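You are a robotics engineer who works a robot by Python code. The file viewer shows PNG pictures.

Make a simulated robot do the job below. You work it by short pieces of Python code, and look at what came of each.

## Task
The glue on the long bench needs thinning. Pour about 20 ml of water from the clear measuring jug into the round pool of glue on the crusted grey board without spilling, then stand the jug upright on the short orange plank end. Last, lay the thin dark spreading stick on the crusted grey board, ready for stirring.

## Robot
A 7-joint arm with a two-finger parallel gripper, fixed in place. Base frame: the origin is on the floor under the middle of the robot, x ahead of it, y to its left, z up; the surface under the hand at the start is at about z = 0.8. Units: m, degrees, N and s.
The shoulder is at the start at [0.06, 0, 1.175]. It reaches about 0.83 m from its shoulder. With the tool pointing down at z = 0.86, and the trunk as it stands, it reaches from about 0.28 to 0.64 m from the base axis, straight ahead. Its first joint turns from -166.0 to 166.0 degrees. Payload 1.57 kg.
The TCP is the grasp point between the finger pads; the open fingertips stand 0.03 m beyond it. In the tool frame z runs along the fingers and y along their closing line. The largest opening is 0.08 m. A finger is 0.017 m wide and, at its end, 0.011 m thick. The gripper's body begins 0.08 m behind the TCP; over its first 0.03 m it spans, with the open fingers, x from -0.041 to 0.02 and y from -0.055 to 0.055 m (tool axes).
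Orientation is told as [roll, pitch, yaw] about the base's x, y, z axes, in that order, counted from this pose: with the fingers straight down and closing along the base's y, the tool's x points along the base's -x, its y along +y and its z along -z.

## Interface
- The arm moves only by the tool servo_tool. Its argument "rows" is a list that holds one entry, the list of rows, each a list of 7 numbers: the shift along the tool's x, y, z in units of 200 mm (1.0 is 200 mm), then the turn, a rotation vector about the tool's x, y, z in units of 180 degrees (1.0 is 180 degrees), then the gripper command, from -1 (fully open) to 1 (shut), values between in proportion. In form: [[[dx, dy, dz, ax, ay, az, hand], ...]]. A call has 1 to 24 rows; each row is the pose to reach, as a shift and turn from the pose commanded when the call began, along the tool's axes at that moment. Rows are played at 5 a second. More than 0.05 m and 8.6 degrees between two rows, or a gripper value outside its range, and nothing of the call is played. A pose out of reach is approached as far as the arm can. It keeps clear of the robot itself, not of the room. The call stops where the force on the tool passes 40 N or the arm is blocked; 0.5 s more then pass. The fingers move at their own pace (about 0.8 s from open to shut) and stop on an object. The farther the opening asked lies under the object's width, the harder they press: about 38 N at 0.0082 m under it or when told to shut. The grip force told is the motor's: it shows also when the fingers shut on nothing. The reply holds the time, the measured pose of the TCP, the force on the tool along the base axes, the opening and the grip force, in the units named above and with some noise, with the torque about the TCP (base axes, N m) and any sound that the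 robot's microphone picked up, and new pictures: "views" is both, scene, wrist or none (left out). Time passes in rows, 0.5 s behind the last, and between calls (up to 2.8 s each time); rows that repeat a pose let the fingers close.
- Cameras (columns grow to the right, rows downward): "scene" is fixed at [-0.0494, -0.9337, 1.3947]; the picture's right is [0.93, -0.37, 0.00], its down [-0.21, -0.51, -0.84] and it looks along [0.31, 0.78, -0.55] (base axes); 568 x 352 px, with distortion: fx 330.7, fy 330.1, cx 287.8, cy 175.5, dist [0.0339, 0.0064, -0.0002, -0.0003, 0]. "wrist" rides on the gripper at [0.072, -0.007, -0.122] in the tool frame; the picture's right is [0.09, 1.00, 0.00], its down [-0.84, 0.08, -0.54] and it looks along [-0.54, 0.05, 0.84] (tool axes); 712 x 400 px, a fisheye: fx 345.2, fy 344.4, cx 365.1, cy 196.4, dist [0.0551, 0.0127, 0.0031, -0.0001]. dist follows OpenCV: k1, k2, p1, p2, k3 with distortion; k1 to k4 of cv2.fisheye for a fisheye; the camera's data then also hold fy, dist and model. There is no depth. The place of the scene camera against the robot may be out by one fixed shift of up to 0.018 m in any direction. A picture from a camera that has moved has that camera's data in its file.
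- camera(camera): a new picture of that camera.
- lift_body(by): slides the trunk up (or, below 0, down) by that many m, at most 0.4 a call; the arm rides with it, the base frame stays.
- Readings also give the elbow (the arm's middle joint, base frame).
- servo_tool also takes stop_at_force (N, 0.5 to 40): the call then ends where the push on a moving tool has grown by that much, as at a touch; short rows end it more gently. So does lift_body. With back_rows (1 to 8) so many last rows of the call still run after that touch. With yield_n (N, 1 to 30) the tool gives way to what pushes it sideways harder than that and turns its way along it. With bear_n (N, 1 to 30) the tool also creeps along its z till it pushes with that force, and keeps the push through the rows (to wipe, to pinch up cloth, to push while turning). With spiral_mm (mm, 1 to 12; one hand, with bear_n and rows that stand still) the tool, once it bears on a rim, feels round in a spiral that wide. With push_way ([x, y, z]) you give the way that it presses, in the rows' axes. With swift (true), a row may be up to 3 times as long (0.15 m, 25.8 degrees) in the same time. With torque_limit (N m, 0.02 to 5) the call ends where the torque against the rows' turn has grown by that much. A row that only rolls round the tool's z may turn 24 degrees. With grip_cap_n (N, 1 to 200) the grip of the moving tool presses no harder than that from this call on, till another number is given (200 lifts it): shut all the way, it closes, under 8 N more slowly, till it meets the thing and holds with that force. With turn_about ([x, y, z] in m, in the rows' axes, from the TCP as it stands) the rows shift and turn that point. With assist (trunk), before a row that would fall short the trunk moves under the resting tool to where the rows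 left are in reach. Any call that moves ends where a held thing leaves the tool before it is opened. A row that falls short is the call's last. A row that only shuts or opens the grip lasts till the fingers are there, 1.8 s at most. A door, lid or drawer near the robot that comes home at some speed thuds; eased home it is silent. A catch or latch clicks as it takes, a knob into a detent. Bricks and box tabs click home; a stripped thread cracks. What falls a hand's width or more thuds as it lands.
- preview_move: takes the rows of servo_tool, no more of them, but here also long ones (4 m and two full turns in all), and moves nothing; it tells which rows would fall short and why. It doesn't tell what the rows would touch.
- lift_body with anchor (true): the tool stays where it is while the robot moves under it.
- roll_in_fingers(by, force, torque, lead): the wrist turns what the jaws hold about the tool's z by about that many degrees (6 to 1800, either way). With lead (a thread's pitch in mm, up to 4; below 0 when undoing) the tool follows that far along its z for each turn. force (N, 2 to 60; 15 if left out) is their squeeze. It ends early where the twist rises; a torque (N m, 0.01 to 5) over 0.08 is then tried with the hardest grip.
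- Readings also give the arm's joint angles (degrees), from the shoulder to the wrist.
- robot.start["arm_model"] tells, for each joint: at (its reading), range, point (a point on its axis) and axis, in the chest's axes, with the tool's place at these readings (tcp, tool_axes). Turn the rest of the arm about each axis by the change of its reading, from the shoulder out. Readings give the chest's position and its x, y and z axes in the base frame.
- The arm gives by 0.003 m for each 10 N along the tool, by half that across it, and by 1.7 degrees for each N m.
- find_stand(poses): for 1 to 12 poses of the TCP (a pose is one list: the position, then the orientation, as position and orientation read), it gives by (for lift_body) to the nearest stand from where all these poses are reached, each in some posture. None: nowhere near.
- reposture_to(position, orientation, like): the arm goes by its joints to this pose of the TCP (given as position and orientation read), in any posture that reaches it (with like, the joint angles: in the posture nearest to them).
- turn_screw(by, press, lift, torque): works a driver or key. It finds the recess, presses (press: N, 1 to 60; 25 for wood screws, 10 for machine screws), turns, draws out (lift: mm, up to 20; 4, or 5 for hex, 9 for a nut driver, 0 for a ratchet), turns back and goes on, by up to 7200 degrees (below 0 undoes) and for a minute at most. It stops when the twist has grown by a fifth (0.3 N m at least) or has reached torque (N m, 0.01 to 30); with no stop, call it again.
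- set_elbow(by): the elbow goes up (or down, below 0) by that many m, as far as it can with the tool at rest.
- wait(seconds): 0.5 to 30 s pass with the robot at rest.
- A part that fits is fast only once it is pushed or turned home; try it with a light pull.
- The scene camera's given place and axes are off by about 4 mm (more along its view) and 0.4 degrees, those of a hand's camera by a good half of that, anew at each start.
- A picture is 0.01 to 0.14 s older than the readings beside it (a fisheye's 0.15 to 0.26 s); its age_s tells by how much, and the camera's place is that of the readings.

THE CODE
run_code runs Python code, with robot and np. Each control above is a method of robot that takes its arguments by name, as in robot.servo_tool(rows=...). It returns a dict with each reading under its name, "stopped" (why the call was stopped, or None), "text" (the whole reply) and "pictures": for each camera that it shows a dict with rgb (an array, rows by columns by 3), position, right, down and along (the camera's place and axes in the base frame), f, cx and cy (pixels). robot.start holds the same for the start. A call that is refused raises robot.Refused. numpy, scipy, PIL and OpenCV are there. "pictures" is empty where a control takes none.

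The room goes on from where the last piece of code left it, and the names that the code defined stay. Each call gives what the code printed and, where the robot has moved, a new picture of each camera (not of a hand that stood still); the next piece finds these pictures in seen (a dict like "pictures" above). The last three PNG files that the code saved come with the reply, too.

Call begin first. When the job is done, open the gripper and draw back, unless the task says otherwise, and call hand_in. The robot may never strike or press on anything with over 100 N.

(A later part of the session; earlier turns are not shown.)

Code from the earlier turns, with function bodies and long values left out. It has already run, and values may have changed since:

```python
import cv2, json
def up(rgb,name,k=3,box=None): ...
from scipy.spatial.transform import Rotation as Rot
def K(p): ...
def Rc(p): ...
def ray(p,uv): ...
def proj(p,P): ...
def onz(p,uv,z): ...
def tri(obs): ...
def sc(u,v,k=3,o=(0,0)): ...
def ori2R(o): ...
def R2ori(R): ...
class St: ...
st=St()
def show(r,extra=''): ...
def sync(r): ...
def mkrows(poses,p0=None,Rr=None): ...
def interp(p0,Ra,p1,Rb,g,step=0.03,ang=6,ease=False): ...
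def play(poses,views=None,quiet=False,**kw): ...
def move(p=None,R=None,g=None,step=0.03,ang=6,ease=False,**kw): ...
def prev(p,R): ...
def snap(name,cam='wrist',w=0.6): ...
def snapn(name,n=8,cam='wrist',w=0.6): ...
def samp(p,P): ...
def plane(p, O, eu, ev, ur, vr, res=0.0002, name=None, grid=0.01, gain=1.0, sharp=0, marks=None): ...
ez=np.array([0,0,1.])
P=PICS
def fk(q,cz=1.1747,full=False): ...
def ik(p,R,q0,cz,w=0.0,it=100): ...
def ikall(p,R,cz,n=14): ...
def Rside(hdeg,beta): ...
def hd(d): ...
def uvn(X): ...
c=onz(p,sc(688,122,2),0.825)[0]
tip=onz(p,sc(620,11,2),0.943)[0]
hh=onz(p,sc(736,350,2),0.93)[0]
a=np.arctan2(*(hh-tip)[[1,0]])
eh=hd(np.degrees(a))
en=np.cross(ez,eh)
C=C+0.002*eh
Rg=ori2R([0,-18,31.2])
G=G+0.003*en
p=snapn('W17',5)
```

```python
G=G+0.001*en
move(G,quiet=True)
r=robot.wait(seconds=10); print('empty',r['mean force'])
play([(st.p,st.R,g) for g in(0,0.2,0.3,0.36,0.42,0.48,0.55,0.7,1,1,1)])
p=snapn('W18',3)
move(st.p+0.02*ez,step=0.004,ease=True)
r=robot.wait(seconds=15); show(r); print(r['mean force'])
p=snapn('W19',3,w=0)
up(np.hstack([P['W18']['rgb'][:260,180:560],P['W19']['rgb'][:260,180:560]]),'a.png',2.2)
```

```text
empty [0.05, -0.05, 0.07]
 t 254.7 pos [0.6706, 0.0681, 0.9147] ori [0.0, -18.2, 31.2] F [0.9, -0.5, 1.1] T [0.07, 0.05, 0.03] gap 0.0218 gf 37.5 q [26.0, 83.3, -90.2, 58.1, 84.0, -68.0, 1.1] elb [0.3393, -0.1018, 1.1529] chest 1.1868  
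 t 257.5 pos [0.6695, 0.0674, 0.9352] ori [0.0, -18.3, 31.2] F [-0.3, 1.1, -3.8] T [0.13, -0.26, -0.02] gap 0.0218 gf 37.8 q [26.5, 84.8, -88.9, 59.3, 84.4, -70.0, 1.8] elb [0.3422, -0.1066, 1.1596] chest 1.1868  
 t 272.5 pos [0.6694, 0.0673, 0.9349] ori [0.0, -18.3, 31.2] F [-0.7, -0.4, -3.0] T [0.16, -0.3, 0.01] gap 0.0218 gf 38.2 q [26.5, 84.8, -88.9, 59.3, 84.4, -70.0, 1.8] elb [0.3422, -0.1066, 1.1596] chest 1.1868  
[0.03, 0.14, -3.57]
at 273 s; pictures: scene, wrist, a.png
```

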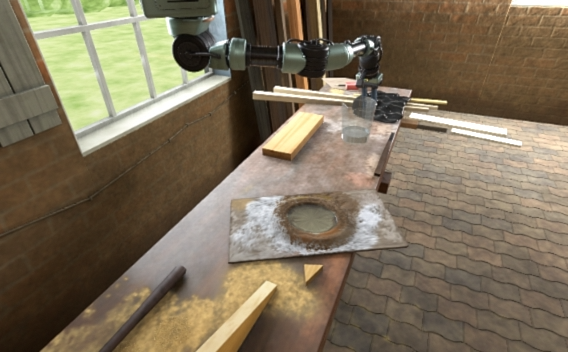

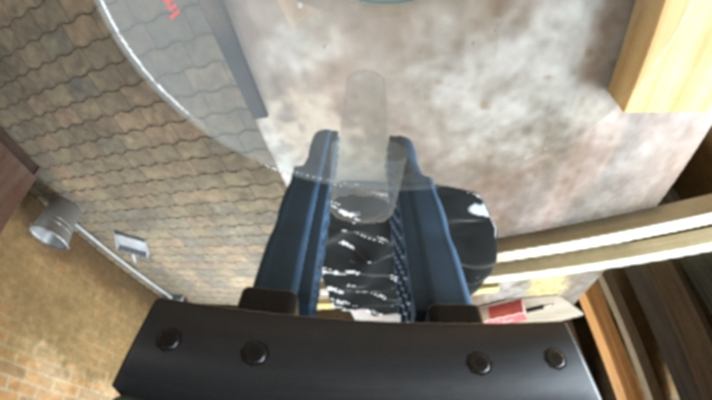

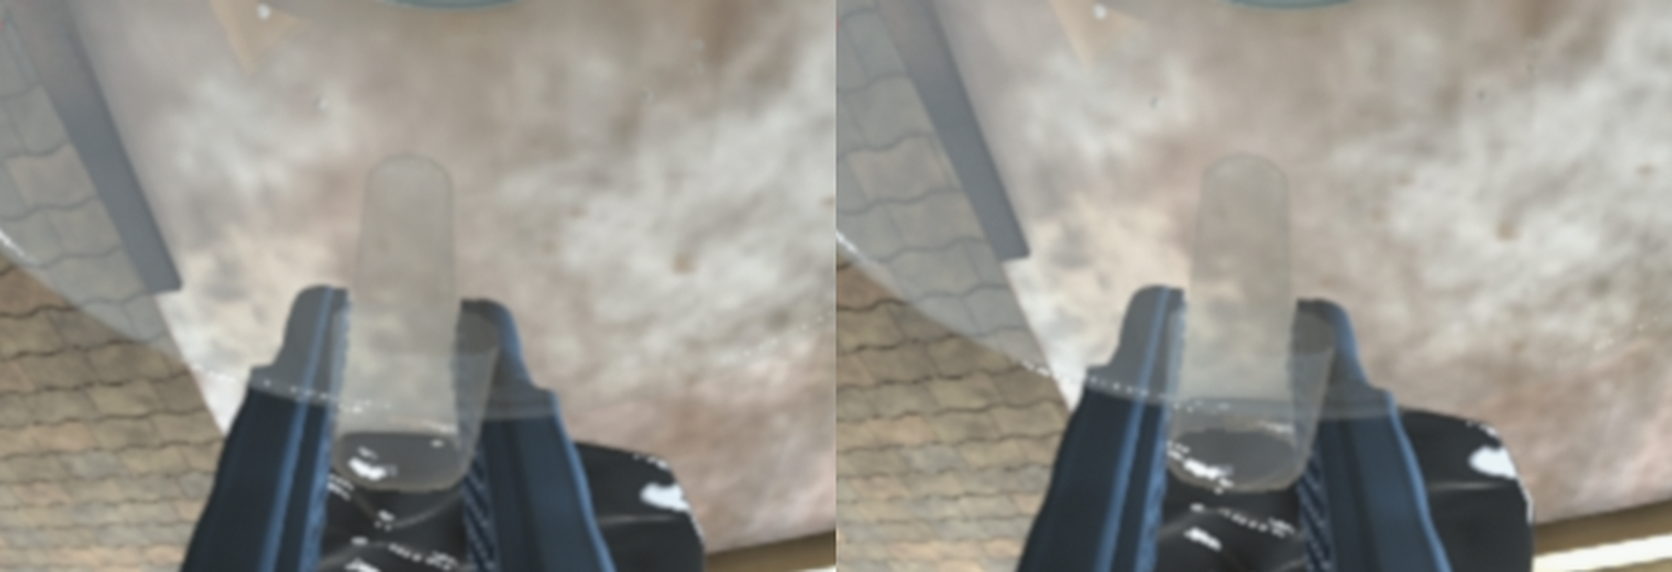

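```python
def carry(c0,c1,dyaw,T,p0=None,R0_=None):
    p0=st.p.copy(); Ra=st.R.copy(); n=int(T*5); out=[]
    for t in (1-np.cos(np.pi*np.arange(1,n+1)/n))/2:
        Q=Rot.from_rotvec(ez*np.radians(dyaw*t)).as_matrix()
        out.append((c0+(c1-c0)*t+Q@(p0-c0),Q@Ra,st.g))
    return out
J2=np.array([0.45,-0.09,0]); H2=92.0
ps=carry(C,J2,H2-31.2,4.8)
print(robot.preview_move(rows=[mkrows(ps)])['text'])
play(ps)
move(st.p-0.012*ez,step=0.004,ease=True,quiet=True)
r=robot.wait(seconds=2); print(r['position'],r['mean force'])
for i in range(12):
    move(st.p-0.0012*ez,quiet=True)
    r=robot.wait(seconds=1); print(r['position'],r['mean force'],r['wrist_torque'])
    if r['mean force'][2]>-0.8: break
```

```text
every row is in reach
 t 277.6 pos [0.4436, 0.0018, 0.9338] ori [0.0, -17.9, 91.6] F [0.7, 0.5, -3.5] T [0.32, 0.0, -0.01] gap 0.0218 gf 37.9 q [65.5, 82.2, -90.9, 110.4, 95.6, -79.6, -47.9] elb [0.2124, -0.2568, 1.1391] chest 1.1833  
[0.4434, 0.0012, 0.9216] [-0.04, 0.02, -3.44]
[0.4438, 0.0009, 0.9209] [0.1, 0.01, -3.49] [0.3, 0.03, 0.01]
[0.4438, 0.001, 0.919] [0.35, 0.12, -3.46] [0.32, 0.01, -0.01]
[0.4438, 0.0015, 0.9189] [0.41, 0.38, -3.43] [0.29, -0.01, 0.0]
[0.444, 0.0021, 0.9169] [-0.15, 0.05, -3.52] [0.34, 0.04, -0.04]
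[0.4441, 0.0016, 0.9158] [-0.04, 0.1, -3.68] [0.32, 0.05, 0.03]
[0.4431, -0.0004, 0.9148] [-0.14, 0.02, -3.4] [0.31, 0.02, 0.0]
[0.4432, 0.0, 0.9145] [0.19, 0.06, -1.28] [0.21, 0.01, 0.01]
[0.4444, 0.0018, 0.9146] [0.23, 0.64, 2.49] [0.13, 0.05, 0.0]
at 293 s; pictures: scene, wrist
```

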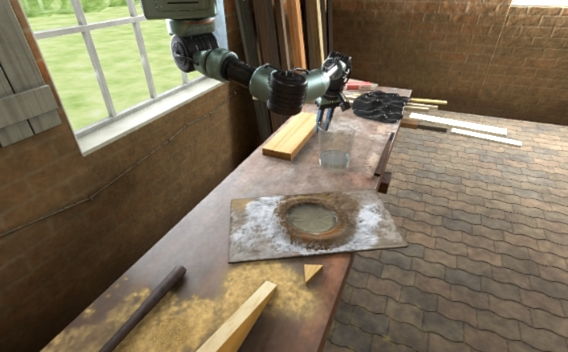

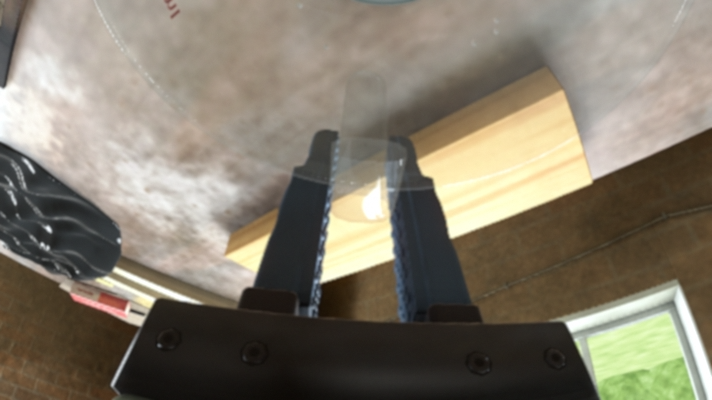

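```python
play([(st.p,st.R,g) for g in(0.7,0.5,0.4,0.2,0,-0.4,-0.4,-0.4)])
move(st.p-0.11*st.R[:,2],ease=True,step=0.02)
move(J2+0.0*hd(H2)+1.08*ez,[0,0,H2],g=-1,ease=True)
p=snapn('W20',6)
C=J2.copy(); eh=hd(H2); en=np.cross(ez,eh)
plane(p,C+ez*0.942,eh,en,(-0.1,0.13),(-0.09,0.09),0.0002,'a.png',gain=1.6,sharp=6);
```

```text
t 295.2 pos [0.4442, 0.0018, 0.9144] ori [-0.2, -17.9, 91.8] F [-0.5, 0.4, 0.6] T [-0.01, 0.03, 0.0] gap 0.0561 gf 0.0 q [65.5, 80.6, -93.2, 109.8, 93.3, -78.0, -48.6] elb [0.212, -0.2552, 1.1327] chest 1.1834  
 t 297.3 pos [0.446, -0.0317, 1.0173] ori [-0.2, -17.9, 91.8] F [0.0, 0.5, -0.3] T [0.02, 0.0, -0.02] gap 0.0561 gf 0.0 q [68.0, 88.5, -80.4, 107.8, 105.4, -88.3, -50.9] elb [0.2004, -0.2682, 1.1787] chest 1.1836  
 t 298.8 pos [0.4504, -0.0911, 1.081] ori [-0.4, 0.1, 91.8] F [-0.5, 0.1, 0.2] T [0.01, -0.01, 0.01] gap 0.08 gf 0.1 q [66.9, 102.0, -78.1, 104.1, 104.4, -98.0, -52.3] elb [0.1999, -0.2589, 1.2541] chest 1.1855
at 299 s; pictures: scene, wrist, a.png
```

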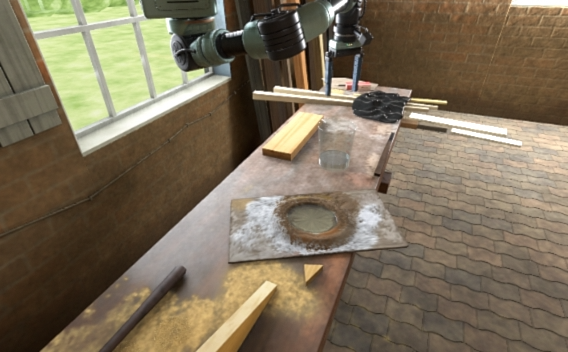

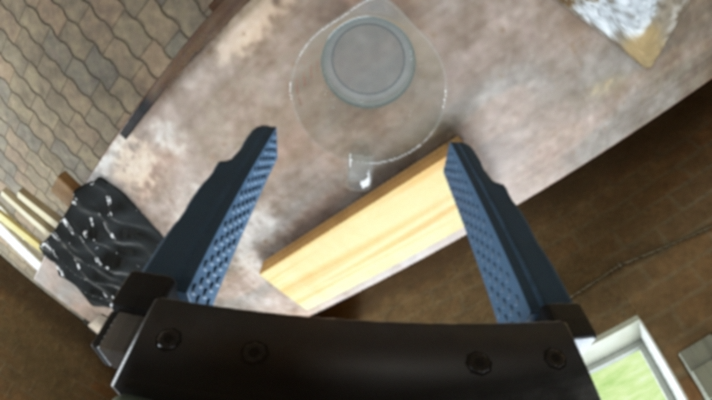

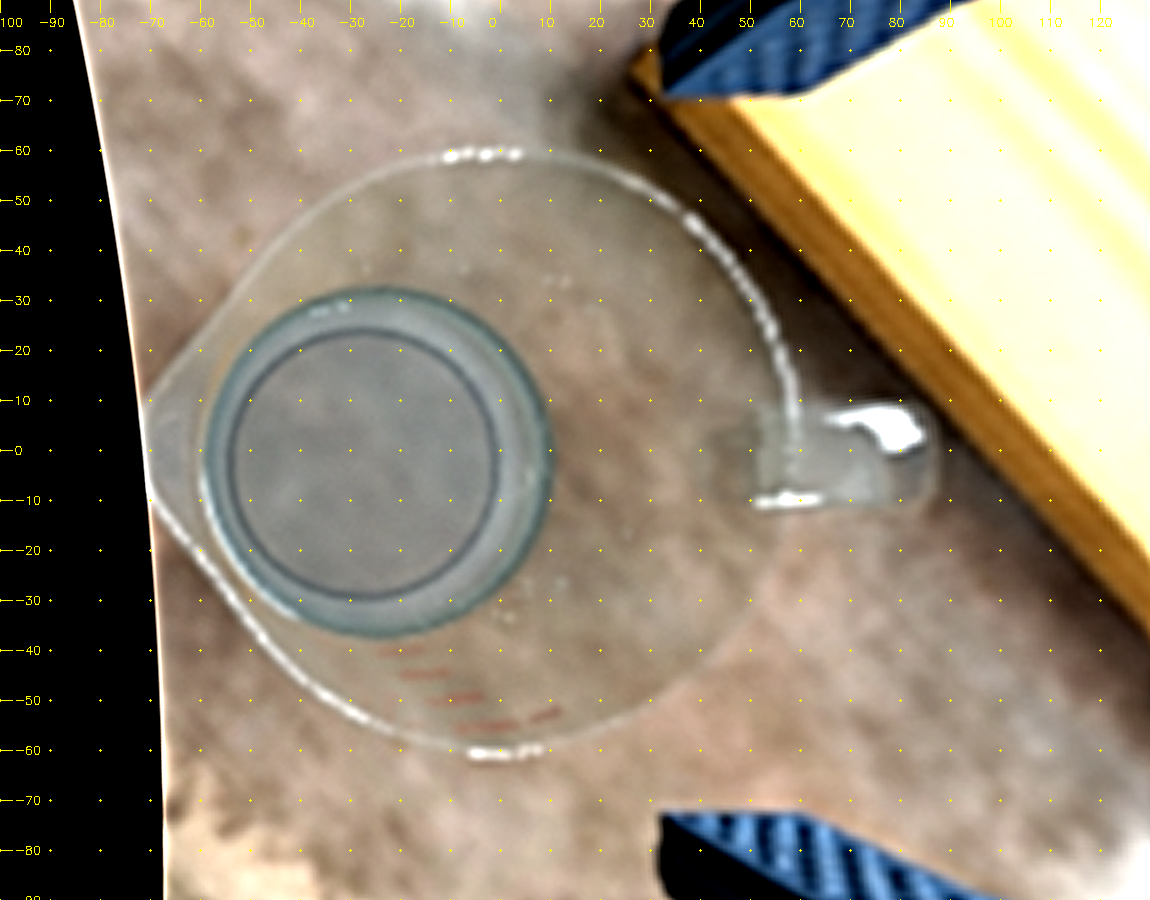

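```python
r=robot.lift_body(by=0.22); sync(r); show(r)
cz=r['chest position'][2]
tp=np.array([0.45,0.05,1.22]); tR=Rside(92,60)
sols=ikall(tp,tR,cz,20)
```

```text
t 302.6 pos [0.4512, -0.0918, 1.3004] ori [-0.3, -0.1, 91.7] F [-0.2, 0.7, 0.1] T [-0.01, -0.01, 0.0] gap 0.08 gf 0.1 q [66.9, 102.6, -78.2, 103.9, 105.0, -97.9, -52.5] elb [0.2006, -0.2558, 1.4735] chest 1.4021  
   q [-74.  88.  86. 103.  65.  79.  61.] margin 36 elbow [0.17 0.28 1.39] wrist [0.45 0.16 1.41]
   q [  27.  110. -105.  103.  -83.  100.  160.] margin 12 elbow [ 0.33 -0.1   1.5 ] wrist [0.45 0.16 1.41]
   q [ 112.  -65. -114.  103.  -96. -102. -126.] margin 1 elbow [0.19 0.25 1.29] wrist [0.45 0.16 1.41]
   q [ 111.  -65. -114.  103.   84.  101.   55.] margin 1 elbow [0.19 0.25 1.29] wrist [0.45 0.16 1.41]
at 303 s; pictures: scene, wrist
```

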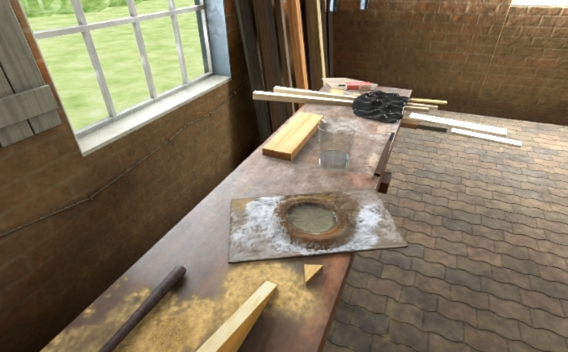

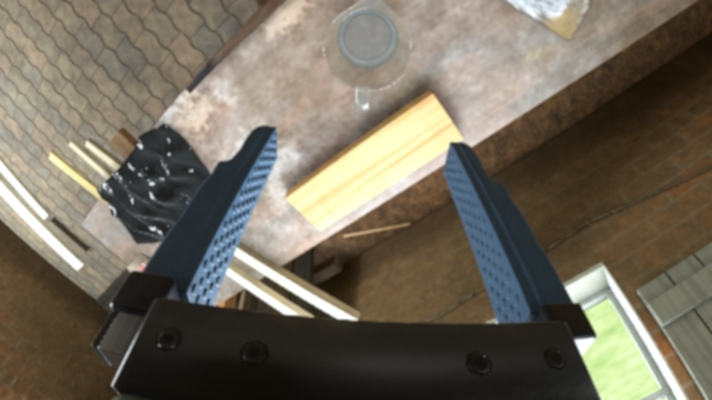

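```python
try:
    r=robot.reposture_to(position=tp.tolist(),orientation=R2ori(tR).tolist(),like=[-74,88,86,103,65,79,61]); sync(r); show(r); print(r['text'])
except robot.Refused as e: print('refused',e)
```

```text
refused it found no way there; nothing moved
at 303 s; pictures: scene, wrist
```

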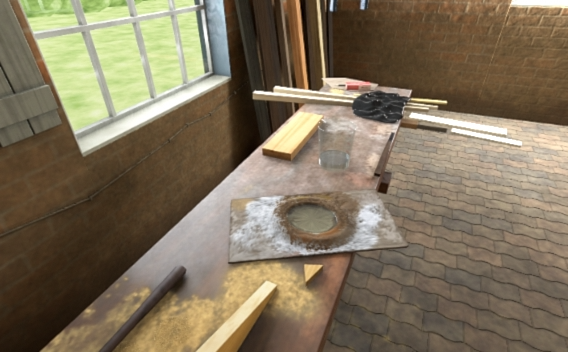

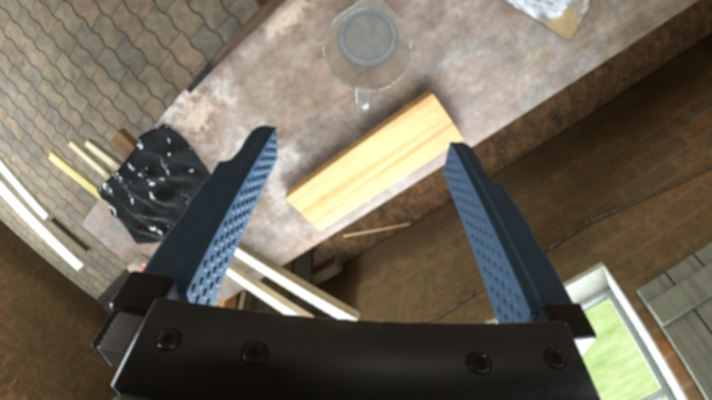

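```python
qa=np.array(st.last['joint angles']); qb=sols[0][0]
qm=np.array([-3,35,4,70,85,-9,4.])
def qpath(t): return qa*(1-t)*(1-2*t)+qm*4*t*(1-t)+qb*t*(2*t-1)
for t in np.linspace(0,1,11):
    q=qpath(t); p_,R_,pts,_=fk(q,cz,True); print(round(t,1),np.round(q),'tcp',np.round(p_,2),'elb',np.round(pts[3],2),'wr',np.round(pts[5],2),'z',np.round(R_[:,2],2))
```

```text
0.0 [ 67. 103. -78. 104. 105. -98. -52.] tcp [ 0.45 -0.09  1.3 ] elb [ 0.2  -0.26  1.47] wr [ 0.45 -0.09  1.52] z [ 0.01 -0.   -1.  ]
0.1 [ 53.  79. -62.  92. 101. -80. -41.] tcp [0.56 0.04 1.33] elb [ 0.26 -0.22  1.36] wr [ 0.5 -0.1  1.5] z [ 0.28  0.63 -0.72]
0.2 [ 39.  61. -45.  82.  97. -62. -30.] tcp [0.65 0.1  1.37] elb [ 0.29 -0.16  1.28] wr [ 0.54 -0.1   1.42] z [ 0.47  0.85 -0.23]
0.3 [ 25.  48. -29.  75.  93. -44. -19.] tcp [0.71 0.1  1.36] elb [ 0.28 -0.09  1.22] wr [ 0.56 -0.07  1.33] z [0.67 0.74 0.11]
0.4 [ 11.  39. -12.  71.  89. -27.  -7.] tcp [0.75 0.07 1.31] elb [ 0.27 -0.03  1.19] wr [ 0.56 -0.03  1.26] z [0.86 0.46 0.23]
0.5 [-3. 35.  4. 70. 85. -9.  4.] tcp [0.77 0.04 1.28] elb [0.26 0.01 1.17] wr [0.55 0.   1.22] z [0.96 0.14 0.25]
0.6 [-17.  36.  20.  71.  81.   9.  15.] tcp [ 0.76 -0.    1.28] elb [0.25 0.05 1.18] wr [0.55 0.04 1.23] z [ 0.95 -0.2   0.25]
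0.7 [-31.  42.  37.  75.  77.  26.  27.] tcp [ 0.73 -0.04  1.31] elb [0.26 0.1  1.19] wr [0.55 0.08 1.27] z [ 0.82 -0.53  0.2 ]
0.8 [-46.  52.  53.  82.  73.  44.  38.] tcp [ 0.67 -0.06  1.33] elb [0.25 0.16 1.23] wr [0.53 0.11 1.33] z [ 0.62 -0.79 -0.01]
0.9 [-60.  68.  70.  91.  69.  61.  49.] tcp [ 0.58 -0.04  1.29] elb [0.23 0.23 1.3 ] wr [0.5  0.14 1.39] z [ 0.36 -0.82 -0.44]
1.0 [-74.  88.  86. 103.  65.  79.  61.] tcp [0.45 0.05 1.22] elb [0.17 0.28 1.39] wr [0.45 0.16 1.41] z [ 0.02 -0.5  -0.87]
at 303 s; pictures: none, as the robot has not moved
```

```python
for t in (0.15,0.3,0.45,0.65,0.82,1.0):
    q=qpath(t); p_,R_=fk(q,st.last['chest position'][2])
    try:
        r=robot.reposture_to(position=p_.tolist(),orientation=R2ori(R_).tolist(),like=q.tolist()); sync(r); show(r,str(t))
        if r['stopped']: break
    except robot.Refused as e: print('refused',t,e); break
```

```text
0.15 t 304.3 pos [0.6072, 0.0787, 1.3564] ori [-2.4, -61.8, 67.8] F [0.2, -0.2, -0.3] T [0.02, -0.03, -0.01] gap 0.08 gf 0.0 q [54.3, 84.3, -75.2, 86.9, 120.9, -53.8, -43.5] elb [0.2592, -0.2268, 1.3905] chest 1.4142  
0.3 t 307.2 pos [0.7111, 0.0965, 1.3682] ori [99.6, -51.5, -49.7] F [-0.5, 0.8, 0.3] T [0.03, 0.01, 0.0] gap 0.08 gf 0.1 q [43.1, 95.3, -110.6, 75.4, 62.7, 30.3, 74.2] elb [0.2984, -0.182, 1.4358] chest 1.4171  
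0.45 t 314.7 pos [0.7648, 0.0561, 1.305] ori [104.6, -11.9, -74.9] F [0.4, 0.7, 0.0] T [0.0, 0.0, 0.01] gap 0.08 gf 0.1 q [-27.4, 90.6, 127.1, 69.3, 17.4, -71.3, -56.5] elb [0.3367, 0.1198, 1.4088] chest 1.4259  
0.65 t 316.2 pos [0.7512, -0.0242, 1.3203] ori [106.4, 31.6, -103.2] F [-0.2, 0.0, -0.5] T [0.01, 0.02, -0.03] gap 0.08 gf 0.0 q [-29.9, 101.4, 141.2, 73.6, 53.4, -56.7, -54.8] elb [0.3282, 0.1332, 1.4547] chest 1.4193  
0.82 t 319.1 pos [0.655, -0.0631, 1.3388] ori [71.1, 76.3, -163.8] F [0.8, -0.3, -0.5] T [-0.01, 0.02, 0.03] gap 0.08 gf 0.1 q [-55.7, 70.6, 79.2, 83.4, 41.4, 33.3, 55.3] elb [0.2453, 0.2188, 1.3238] chest 1.4202  
1.0 t 320.8 pos [0.4503, 0.0513, 1.2387] ori [-0.2, 30.4, 92.1] F [-0.5, 0.1, 0.2] T [-0.04, 0.04, 0.0] gap 0.08 gf 0.1 q [-74.8, 89.3, 86.0, 103.5, 63.6, 78.4, 60.9] elb [0.1666, 0.2837, 1.4107] chest 1.4129
at 321 s; pictures: scene, wrist
```

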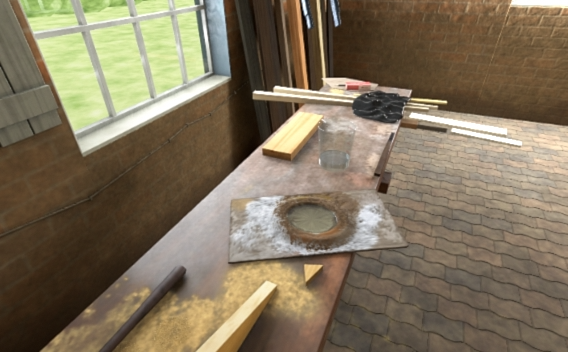

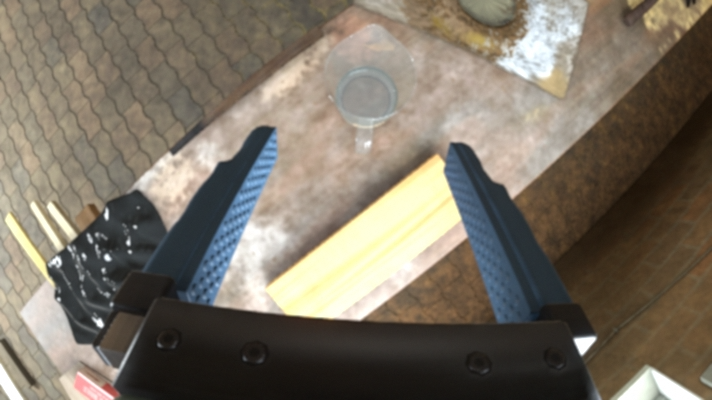

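```python
r=robot.lift_body(by=-0.14); sync(r); show(r)
Rs=Rside(H2,4); G=C+0.093*eh+0.927*ez
pre=G-0.09*Rs[:,2]
prev(pre+0.10*ez,Rs)
move(pre+0.10*ez,Rs,g=-0.4,ease=True)
prev(pre,Rs)
```

```text
t 323.1 pos [0.4489, 0.0499, 1.0988] ori [0.0, 30.3, 92.3] F [0.6, -1.1, 0.2] T [0.01, 0.0, 0.0] gap 0.08 gf 0.0 q [-74.5, 89.7, 86.2, 103.4, 63.3, 78.4, 60.7] elb [0.1699, 0.2785, 1.2754] chest 1.2726  
every row is in reach
 t 326.4 pos [0.4448, 0.0942, 1.0322] ori [2.5, 85.6, 94.4] F [0.7, 0.0, 0.4] T [0.01, 0.0, 0.02] gap 0.0558 gf 0.0 q [-75.2, 56.5, 82.6, 63.8, 39.0, 98.3, 99.0] elb [0.1524, 0.2347, 1.1104] chest 1.2726  
every row is in reach
at 326 s; pictures: scene, wrist
```

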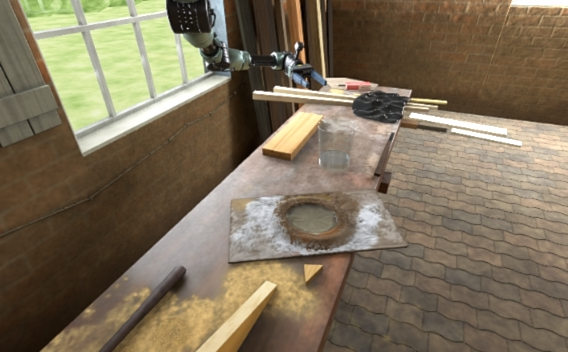

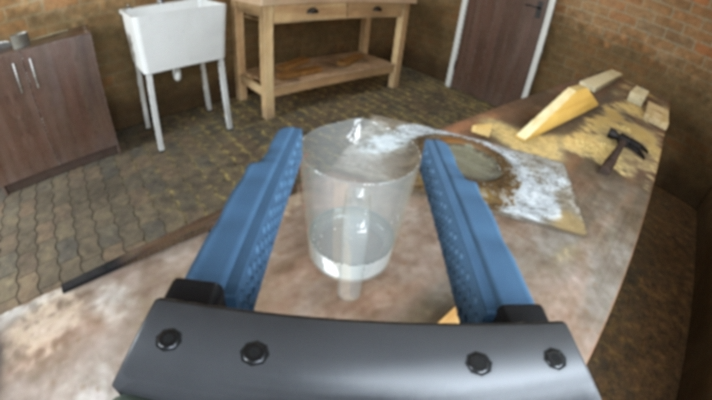

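```python
move(pre,Rs,ease=True,step=0.02,stop_at_force=8)
p=snapn('W21',4)
move(G-0.045*Rs[:,2],Rs,ease=True,step=0.01,stop_at_force=5)
p=snapn('W22',6)
plane(p,C+ez*0.935,en*-1,-eh,(-0.07,0.07),(-0.15,0.0),0.00016,'a.png',gain=1.5,sharp=8);
plane(p,C+0.1*eh,en*-1,ez,(-0.07,0.07),(0.80,0.96),0.00016,'b.png',gain=1.5,sharp=8);
```

```text
t 330.9 pos [0.4453, 0.0934, 0.9327] ori [2.7, 85.6, 94.8] F [-0.1, 0.2, -0.3] T [0.01, -0.02, -0.02] gap 0.0558 gf 0.0 q [-61.5, 52.3, 82.1, 35.9, 42.5, 105.5, 117.8] elb [0.1976, 0.1986, 1.0936] chest 1.2726  
 t 333.8 pos [0.4459, 0.0466, 0.9293] ori [2.7, 85.5, 94.7] F [-0.3, 0.1, 0.8] T [0.02, -0.02, -0.01] gap 0.0558 gf 0.0 q [-66.7, 48.0, 84.2, 50.2, 44.9, 97.0, 112.3] elb [0.1763, 0.196, 1.0734] chest 1.2726
at 334 s; pictures: scene, wrist, a.png, b.png
```

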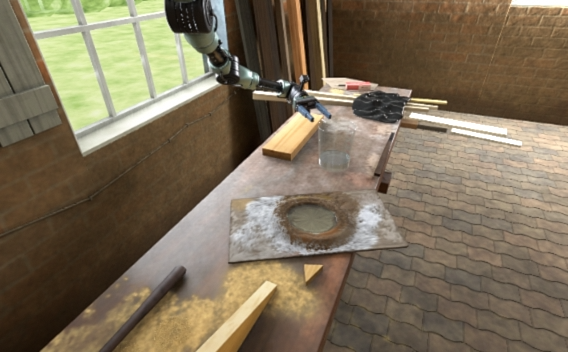

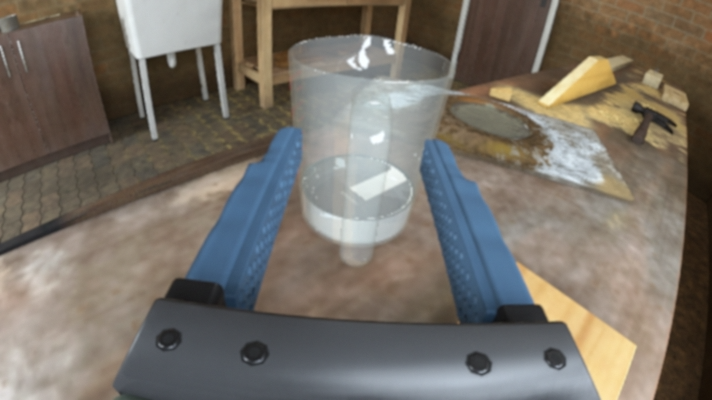

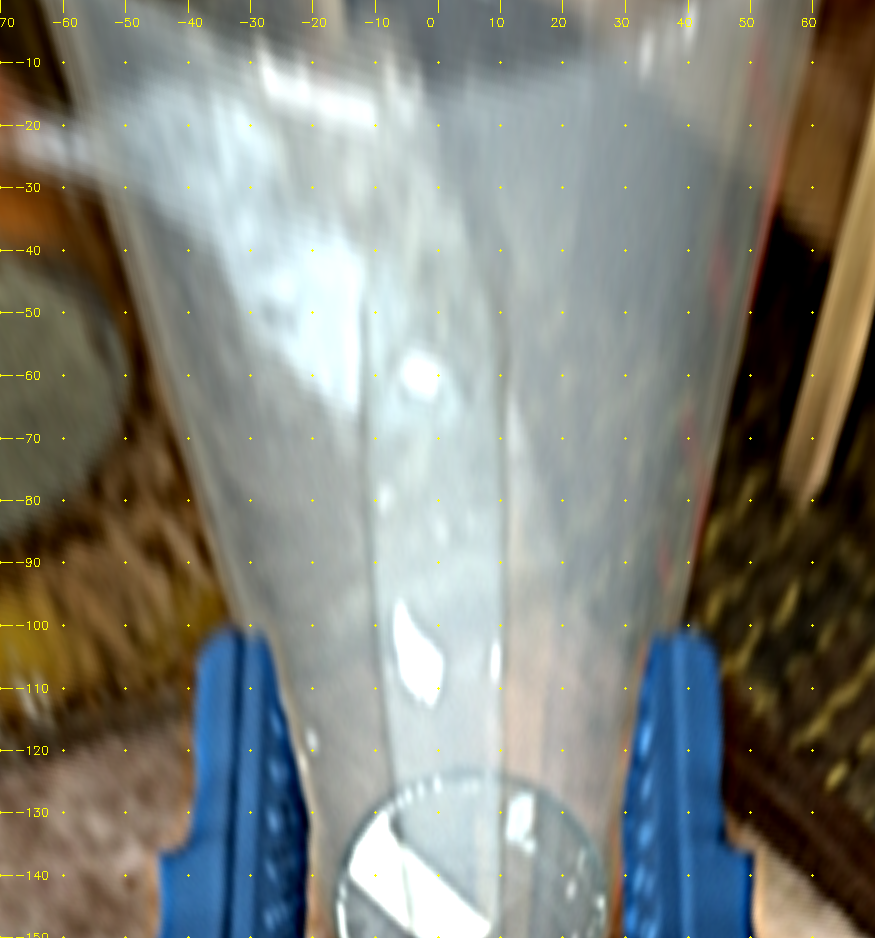

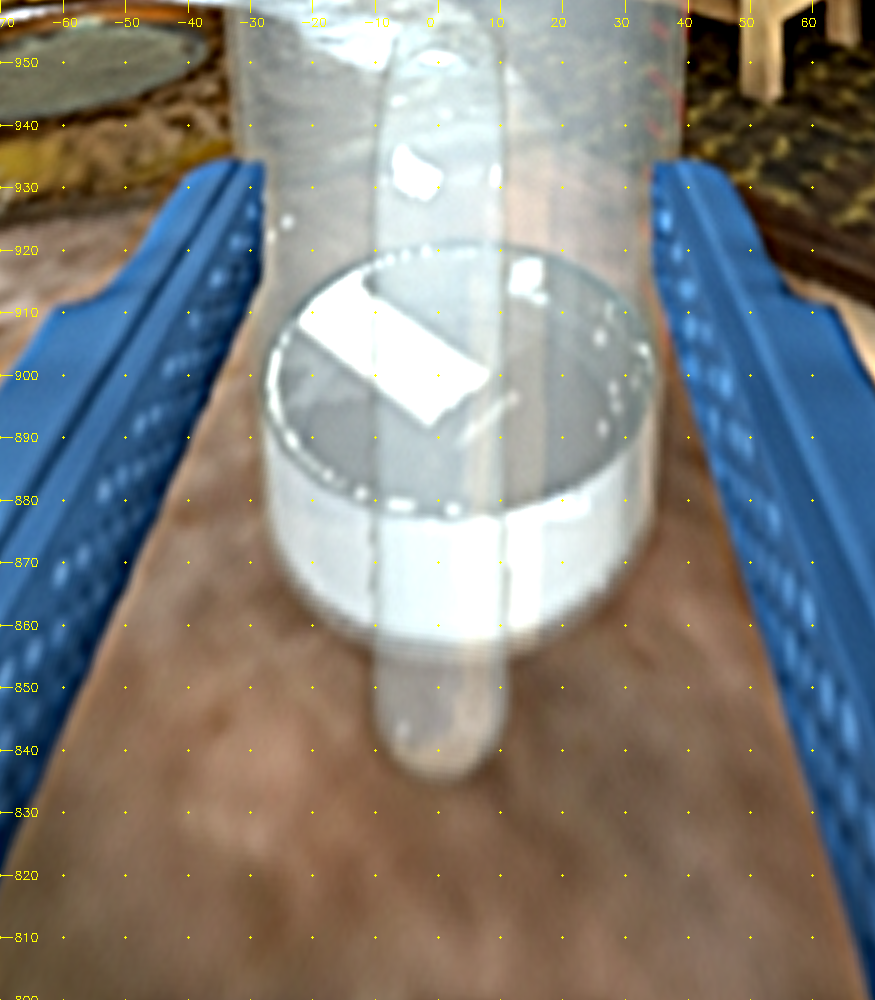

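```python
G=C+0.095*eh+0.003*en+0.932*ez
move(G-0.045*Rs[:,2],Rs,quiet=True)
move(G,Rs,step=0.004,stop_at_force=3)
p=snapn('W23',6); up(p['rgb'],'a.png',3,(180,0,560,330))
plane(p,C+ez*0.935,en*-1,-eh,(-0.05,0.05),(-0.13,-0.02),0.00012,'b.png',gain=1.5,sharp=8);
p=snapn('S2',8,'scene',0); up(p['rgb'],'c.png',10,(280,90,380,180))
```

```text
t 337.8 pos [0.4438, 0.0056, 0.9309] ori [2.3, 85.5, 94.3] F [-0.2, 0.5, 0.4] T [0.0, -0.01, -0.04] gap 0.0558 gf 0.1 q [-70.3, 45.4, 88.0, 60.8, 46.0, 89.7, 108.6] elb [0.161, 0.192, 1.0633] chest 1.2729
at 338 s; pictures: scene, wrist, a.png, b.png, c.png
```

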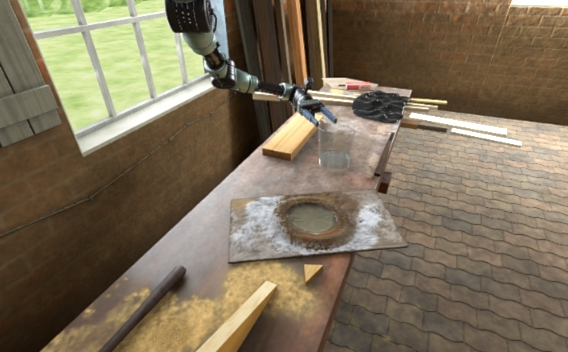

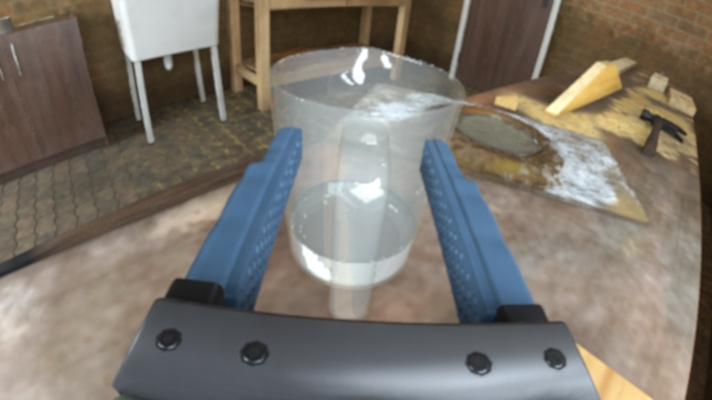

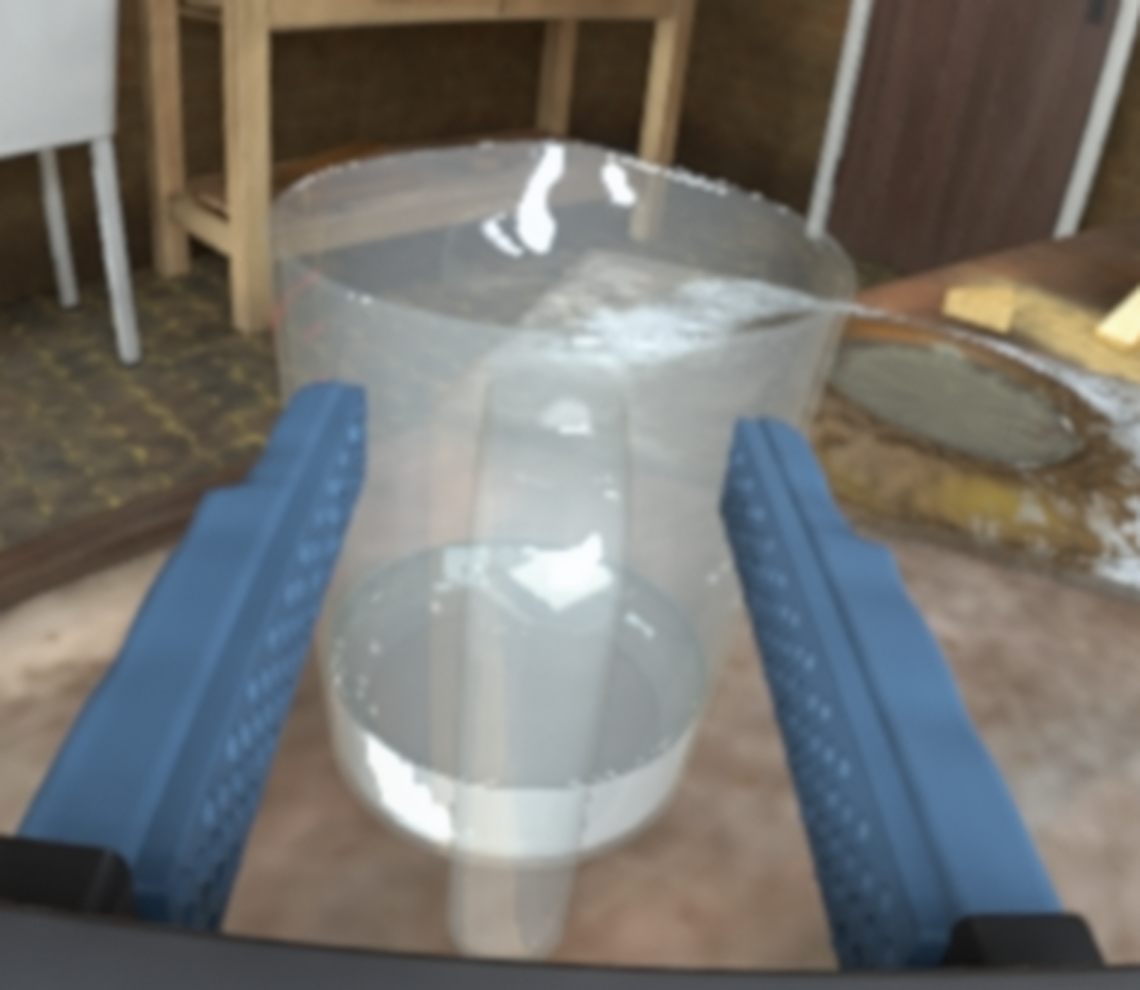

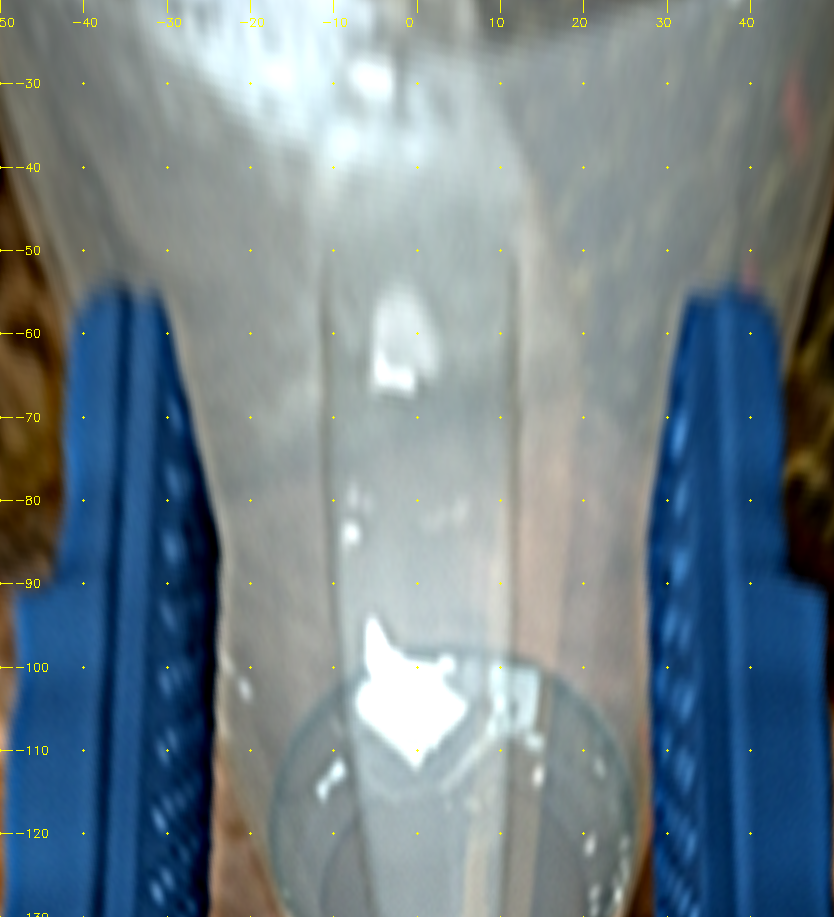

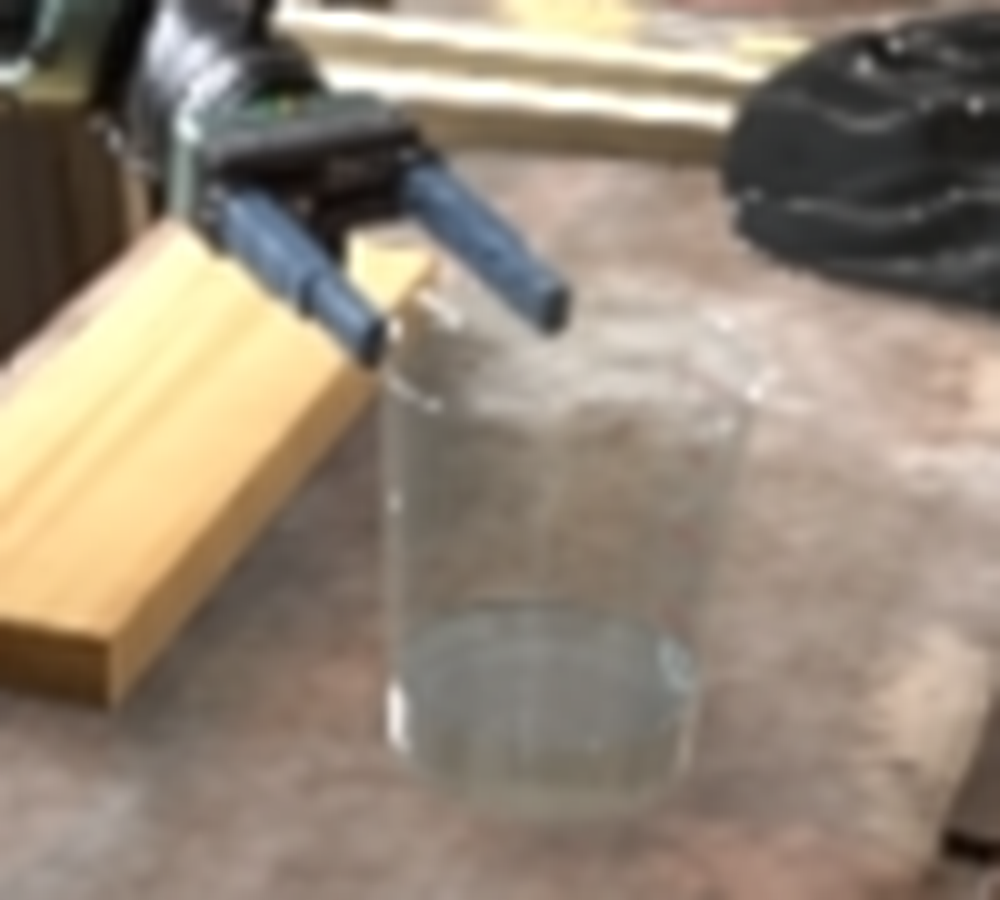

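```python
play([(st.p,st.R,g) for g in(0,0.2,0.3,0.36,0.42,0.48,0.55,0.7,1,1,1)])
p=snapn('W24',8,w=2); r=robot.wait(seconds=0.5); GP=np.array(r['position']); GR=ori2R(r['orientation'])
move(st.p+0.015*ez,step=0.003,ease=True)
p=snapn('W25',8,w=1.5)
r=robot.wait(seconds=30); show(r); print(r['mean force'])
p=snapn('W26',8,w=0)
up(np.hstack([P[k]['rgb'][20:330,250:480] for k in('W24','W25','W26')]),'a.png',2.6)
```

```text
t 341.4 pos [0.4436, 0.0054, 0.9307] ori [-3.5, 85.7, 88.4] F [0.4, 0.3, -0.9] T [0.0, 0.01, 0.02] gap 0.022 gf 38.2 q [-70.1, 45.3, 87.9, 60.5, 45.9, 90.0, 109.2] elb [0.1633, 0.1922, 1.0645] chest 1.2729  
 t 345.6 pos [0.4441, 0.0059, 0.9459] ori [-0.2, 85.5, 91.7] F [1.3, -0.7, -3.4] T [0.33, 0.01, 0.02] gap 0.022 gf 38.0 q [-72.0, 46.0, 88.1, 64.4, 46.0, 89.2, 106.2] elb [0.157, 0.1955, 1.0652] chest 1.2729  
 t 377.1 pos [0.4441, 0.0059, 0.9457] ori [-0.2, 85.5, 91.7] F [0.3, 0.2, -3.4] T [0.35, 0.01, -0.03] gap 0.022 gf 37.9 q [-72.0, 46.0, 88.0, 64.3, 46.0, 89.2, 106.2] elb [0.1557, 0.1966, 1.0638] chest 1.2729  
[0.0, 0.02, -3.5]
at 377 s; pictures: scene, wrist, a.png
```

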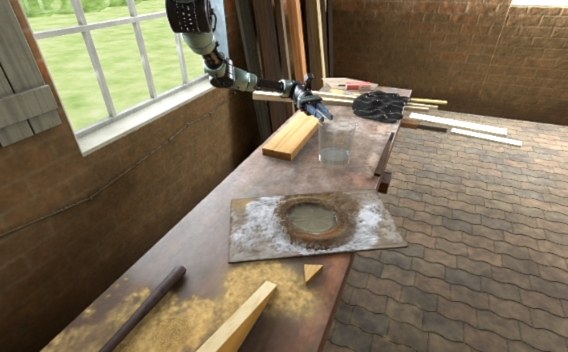

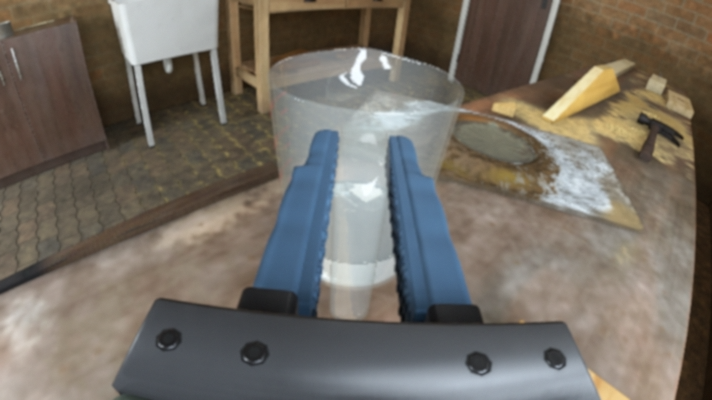

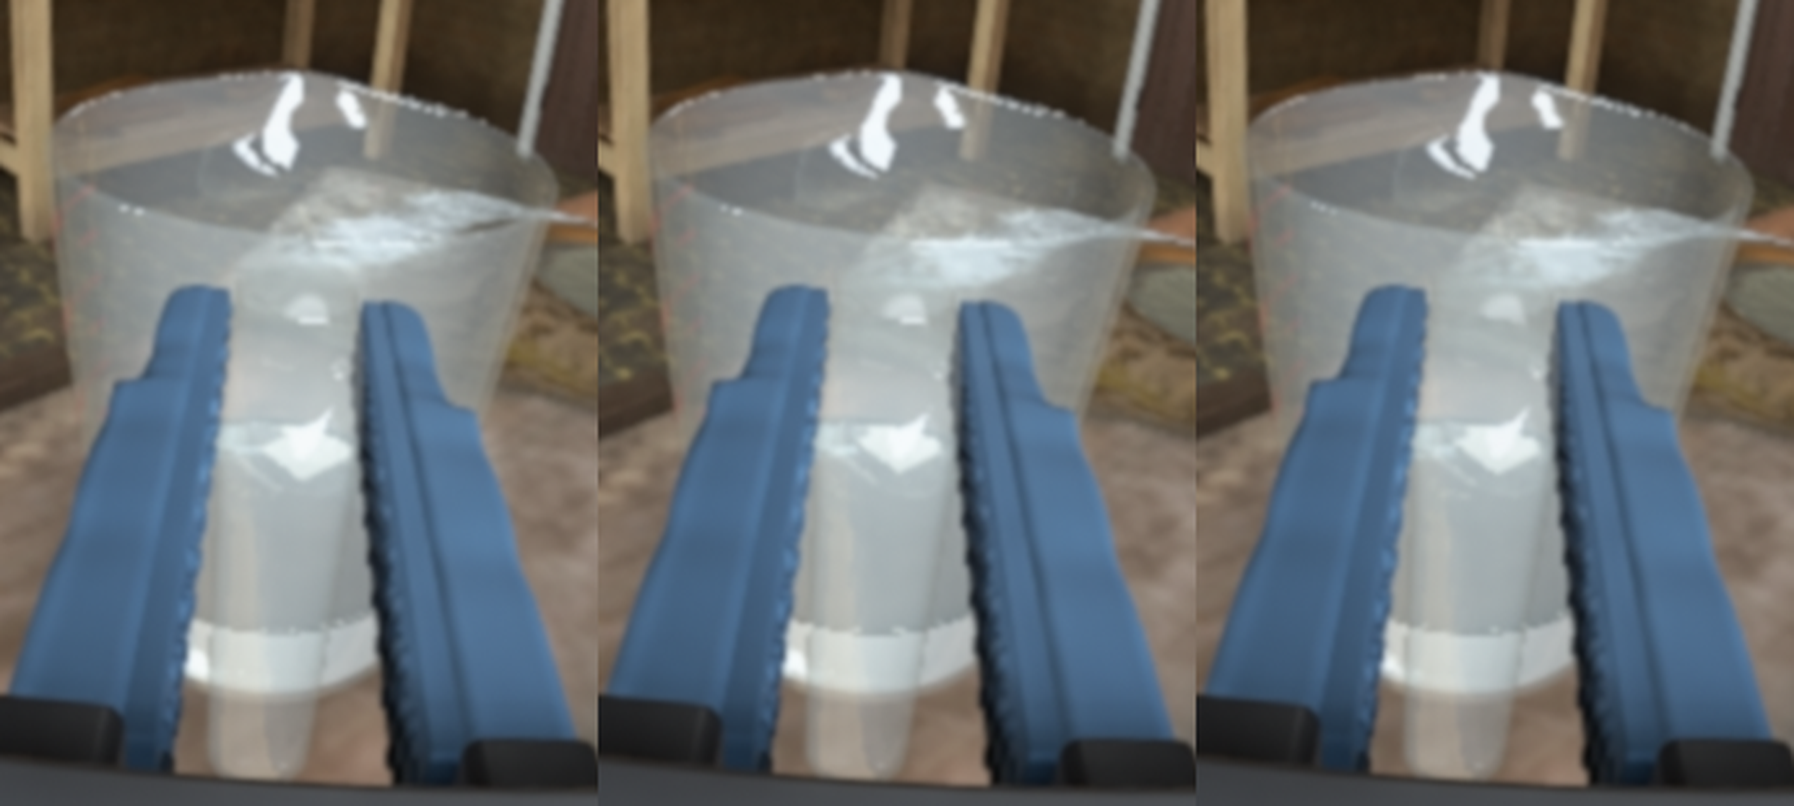

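```python
ms=[r['mean force']]+[robot.wait(seconds=30)['mean force'] for i in range(3)]
print(ms,np.mean(ms,0)); WREF=np.mean(ms,0); PREF=(st.p.copy(),st.R.copy())
p=snapn('Wref',10,w=0)
# jug volume model
hs=np.arange(0.003,0.143,0.001)+0.0005; xs=np.arange(-0.075,0.065,0.001)+0.0005
Hh,Xx=np.meshgrid(hs,xs,indexing='ij'); rr=0.0485+0.068*(Hh-0.003)
Wd=2*np.sqrt(np.maximum(rr**2-Xx**2,0))
def vol(th,lip=(-0.070,0.143)):
    t=np.radians(th); z=Hh*np.cos(t)+Xx*np.sin(t); zl=lip[1]*np.cos(t)+lip[0]*np.sin(t)
    return (Wd*np.clip((zl-z)/0.001+0.5,0,1)).sum()*1e-6*1e6
for th in(55,60,62,64,66,68,70,72,74,76): print(th,round(vol(th)),round(vol(th,(-0.058,0.143))))
# height map of the board by plane sweep
gx=np.arange(0.0,0.5,0.001); gy=np.arange(-0.13,-0.5,-0.001); GX,GY=np.meshgrid(gx,gy)
fm=np.zeros((400,712),np.uint8)
cv2.fillPoly(fm,[np.array([(280,120),(250,120),(205,165),(140,270),(90,340),(90,400),(620,400),(600,300),(510,175),(470,135),(440,140),(440,185),(495,320),(215,300),(282,165)])],1)
def ncc_sweep(names,zs,sig=5):
    sc_=[]
    for z in zs:
        Pp=np.stack([GX,GY,np.full_like(GX,z)],-1); ims=[];ms_=[]
        for n in names:
            uv=proj(P[n],Pp.reshape(-1,3)).reshape(*GX.shape,2).astype(np.float32)
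            g=cv2.remap(P[n]['rgb'].astype(np.float32).mean(2),uv[...,0],uv[...,1],cv2.INTER_LINEAR)
            m=cv2.remap((1-fm).astype(np.float32),uv[...,0],uv[...,1],cv2.INTER_LINEAR); m=cv2.GaussianBlur(m,(0,0),3)>0.98
            g=cv2.GaussianBlur(g,(0,0),1.2); g=g-cv2.GaussianBlur(g,(0,0),5); g/=np.sqrt(cv2.GaussianBlur(g*g,(0,0),sig)+0.5); ims.append(g*m); ms_.append(m.astype(np.float32))
        num=0;den=1e-3
        for i in range(len(ims)):
            for j in range(i): num=num+cv2.GaussianBlur(ims[i]*ims[j],(0,0),sig); den=den+cv2.GaussianBlur(ms_[i]*ms_[j],(0,0),sig)
        sc_.append(num/den)
    return np.array(sc_)
zs=np.arange(0.79,0.845,0.001); SC=ncc_sweep(['W8','W9','W10'],zs); Z=zs[SC.argmax(0)]; conf=SC.max(0)
col=cv2.applyColorMap(np.clip((Z-0.795)/0.04*255,0,255).astype(np.uint8),cv2.COLORMAP_JET)[...,::-1].copy(); col[conf<0.35]=0
up(col,'a.png',2.5)
Rr=np.hypot(GX-0.251,GY+0.323)
for r0 in np.arange(0.04,0.17,0.01):
    m=(Rr>r0-0.005)&(Rr<r0+0.005)&(conf>0.5); print(round(r0,2),np.round(np.percentile(Z[m],[10,50,90]),4))
```

```text
[[0.0, 0.02, -3.5], [0.0, -0.05, -3.57], [-0.03, 0.0, -3.51], [-0.01, 0.0, -3.5]] [-0.01   -0.0075 -3.52  ]
55 355 490
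60 246 378
62 207 335
64 171 294
66 137 255
68 107 218
70 80 183
72 56 150
74 35 120
76 19 91
0.04 [0.81  0.811 0.815]
0.05 [0.811 0.812 0.82 ]
0.06 [0.813 0.817 0.826]
0.07 [0.816 0.818 0.826]
0.08 [0.817 0.818 0.824]
0.09 [0.812 0.818 0.82 ]
0.1 [0.808 0.815 0.818]
0.11 [0.807 0.81  0.815]
0.12 [0.806 0.808 0.814]
0.13 [0.802 0.807 0.812]
0.14 [0.802 0.807 0.809]
0.15 [0.802 0.807 0.81 ]
0.16 [0.802 0.807 0.818]
at 467 s; pictures: scene, wrist, a.png
```

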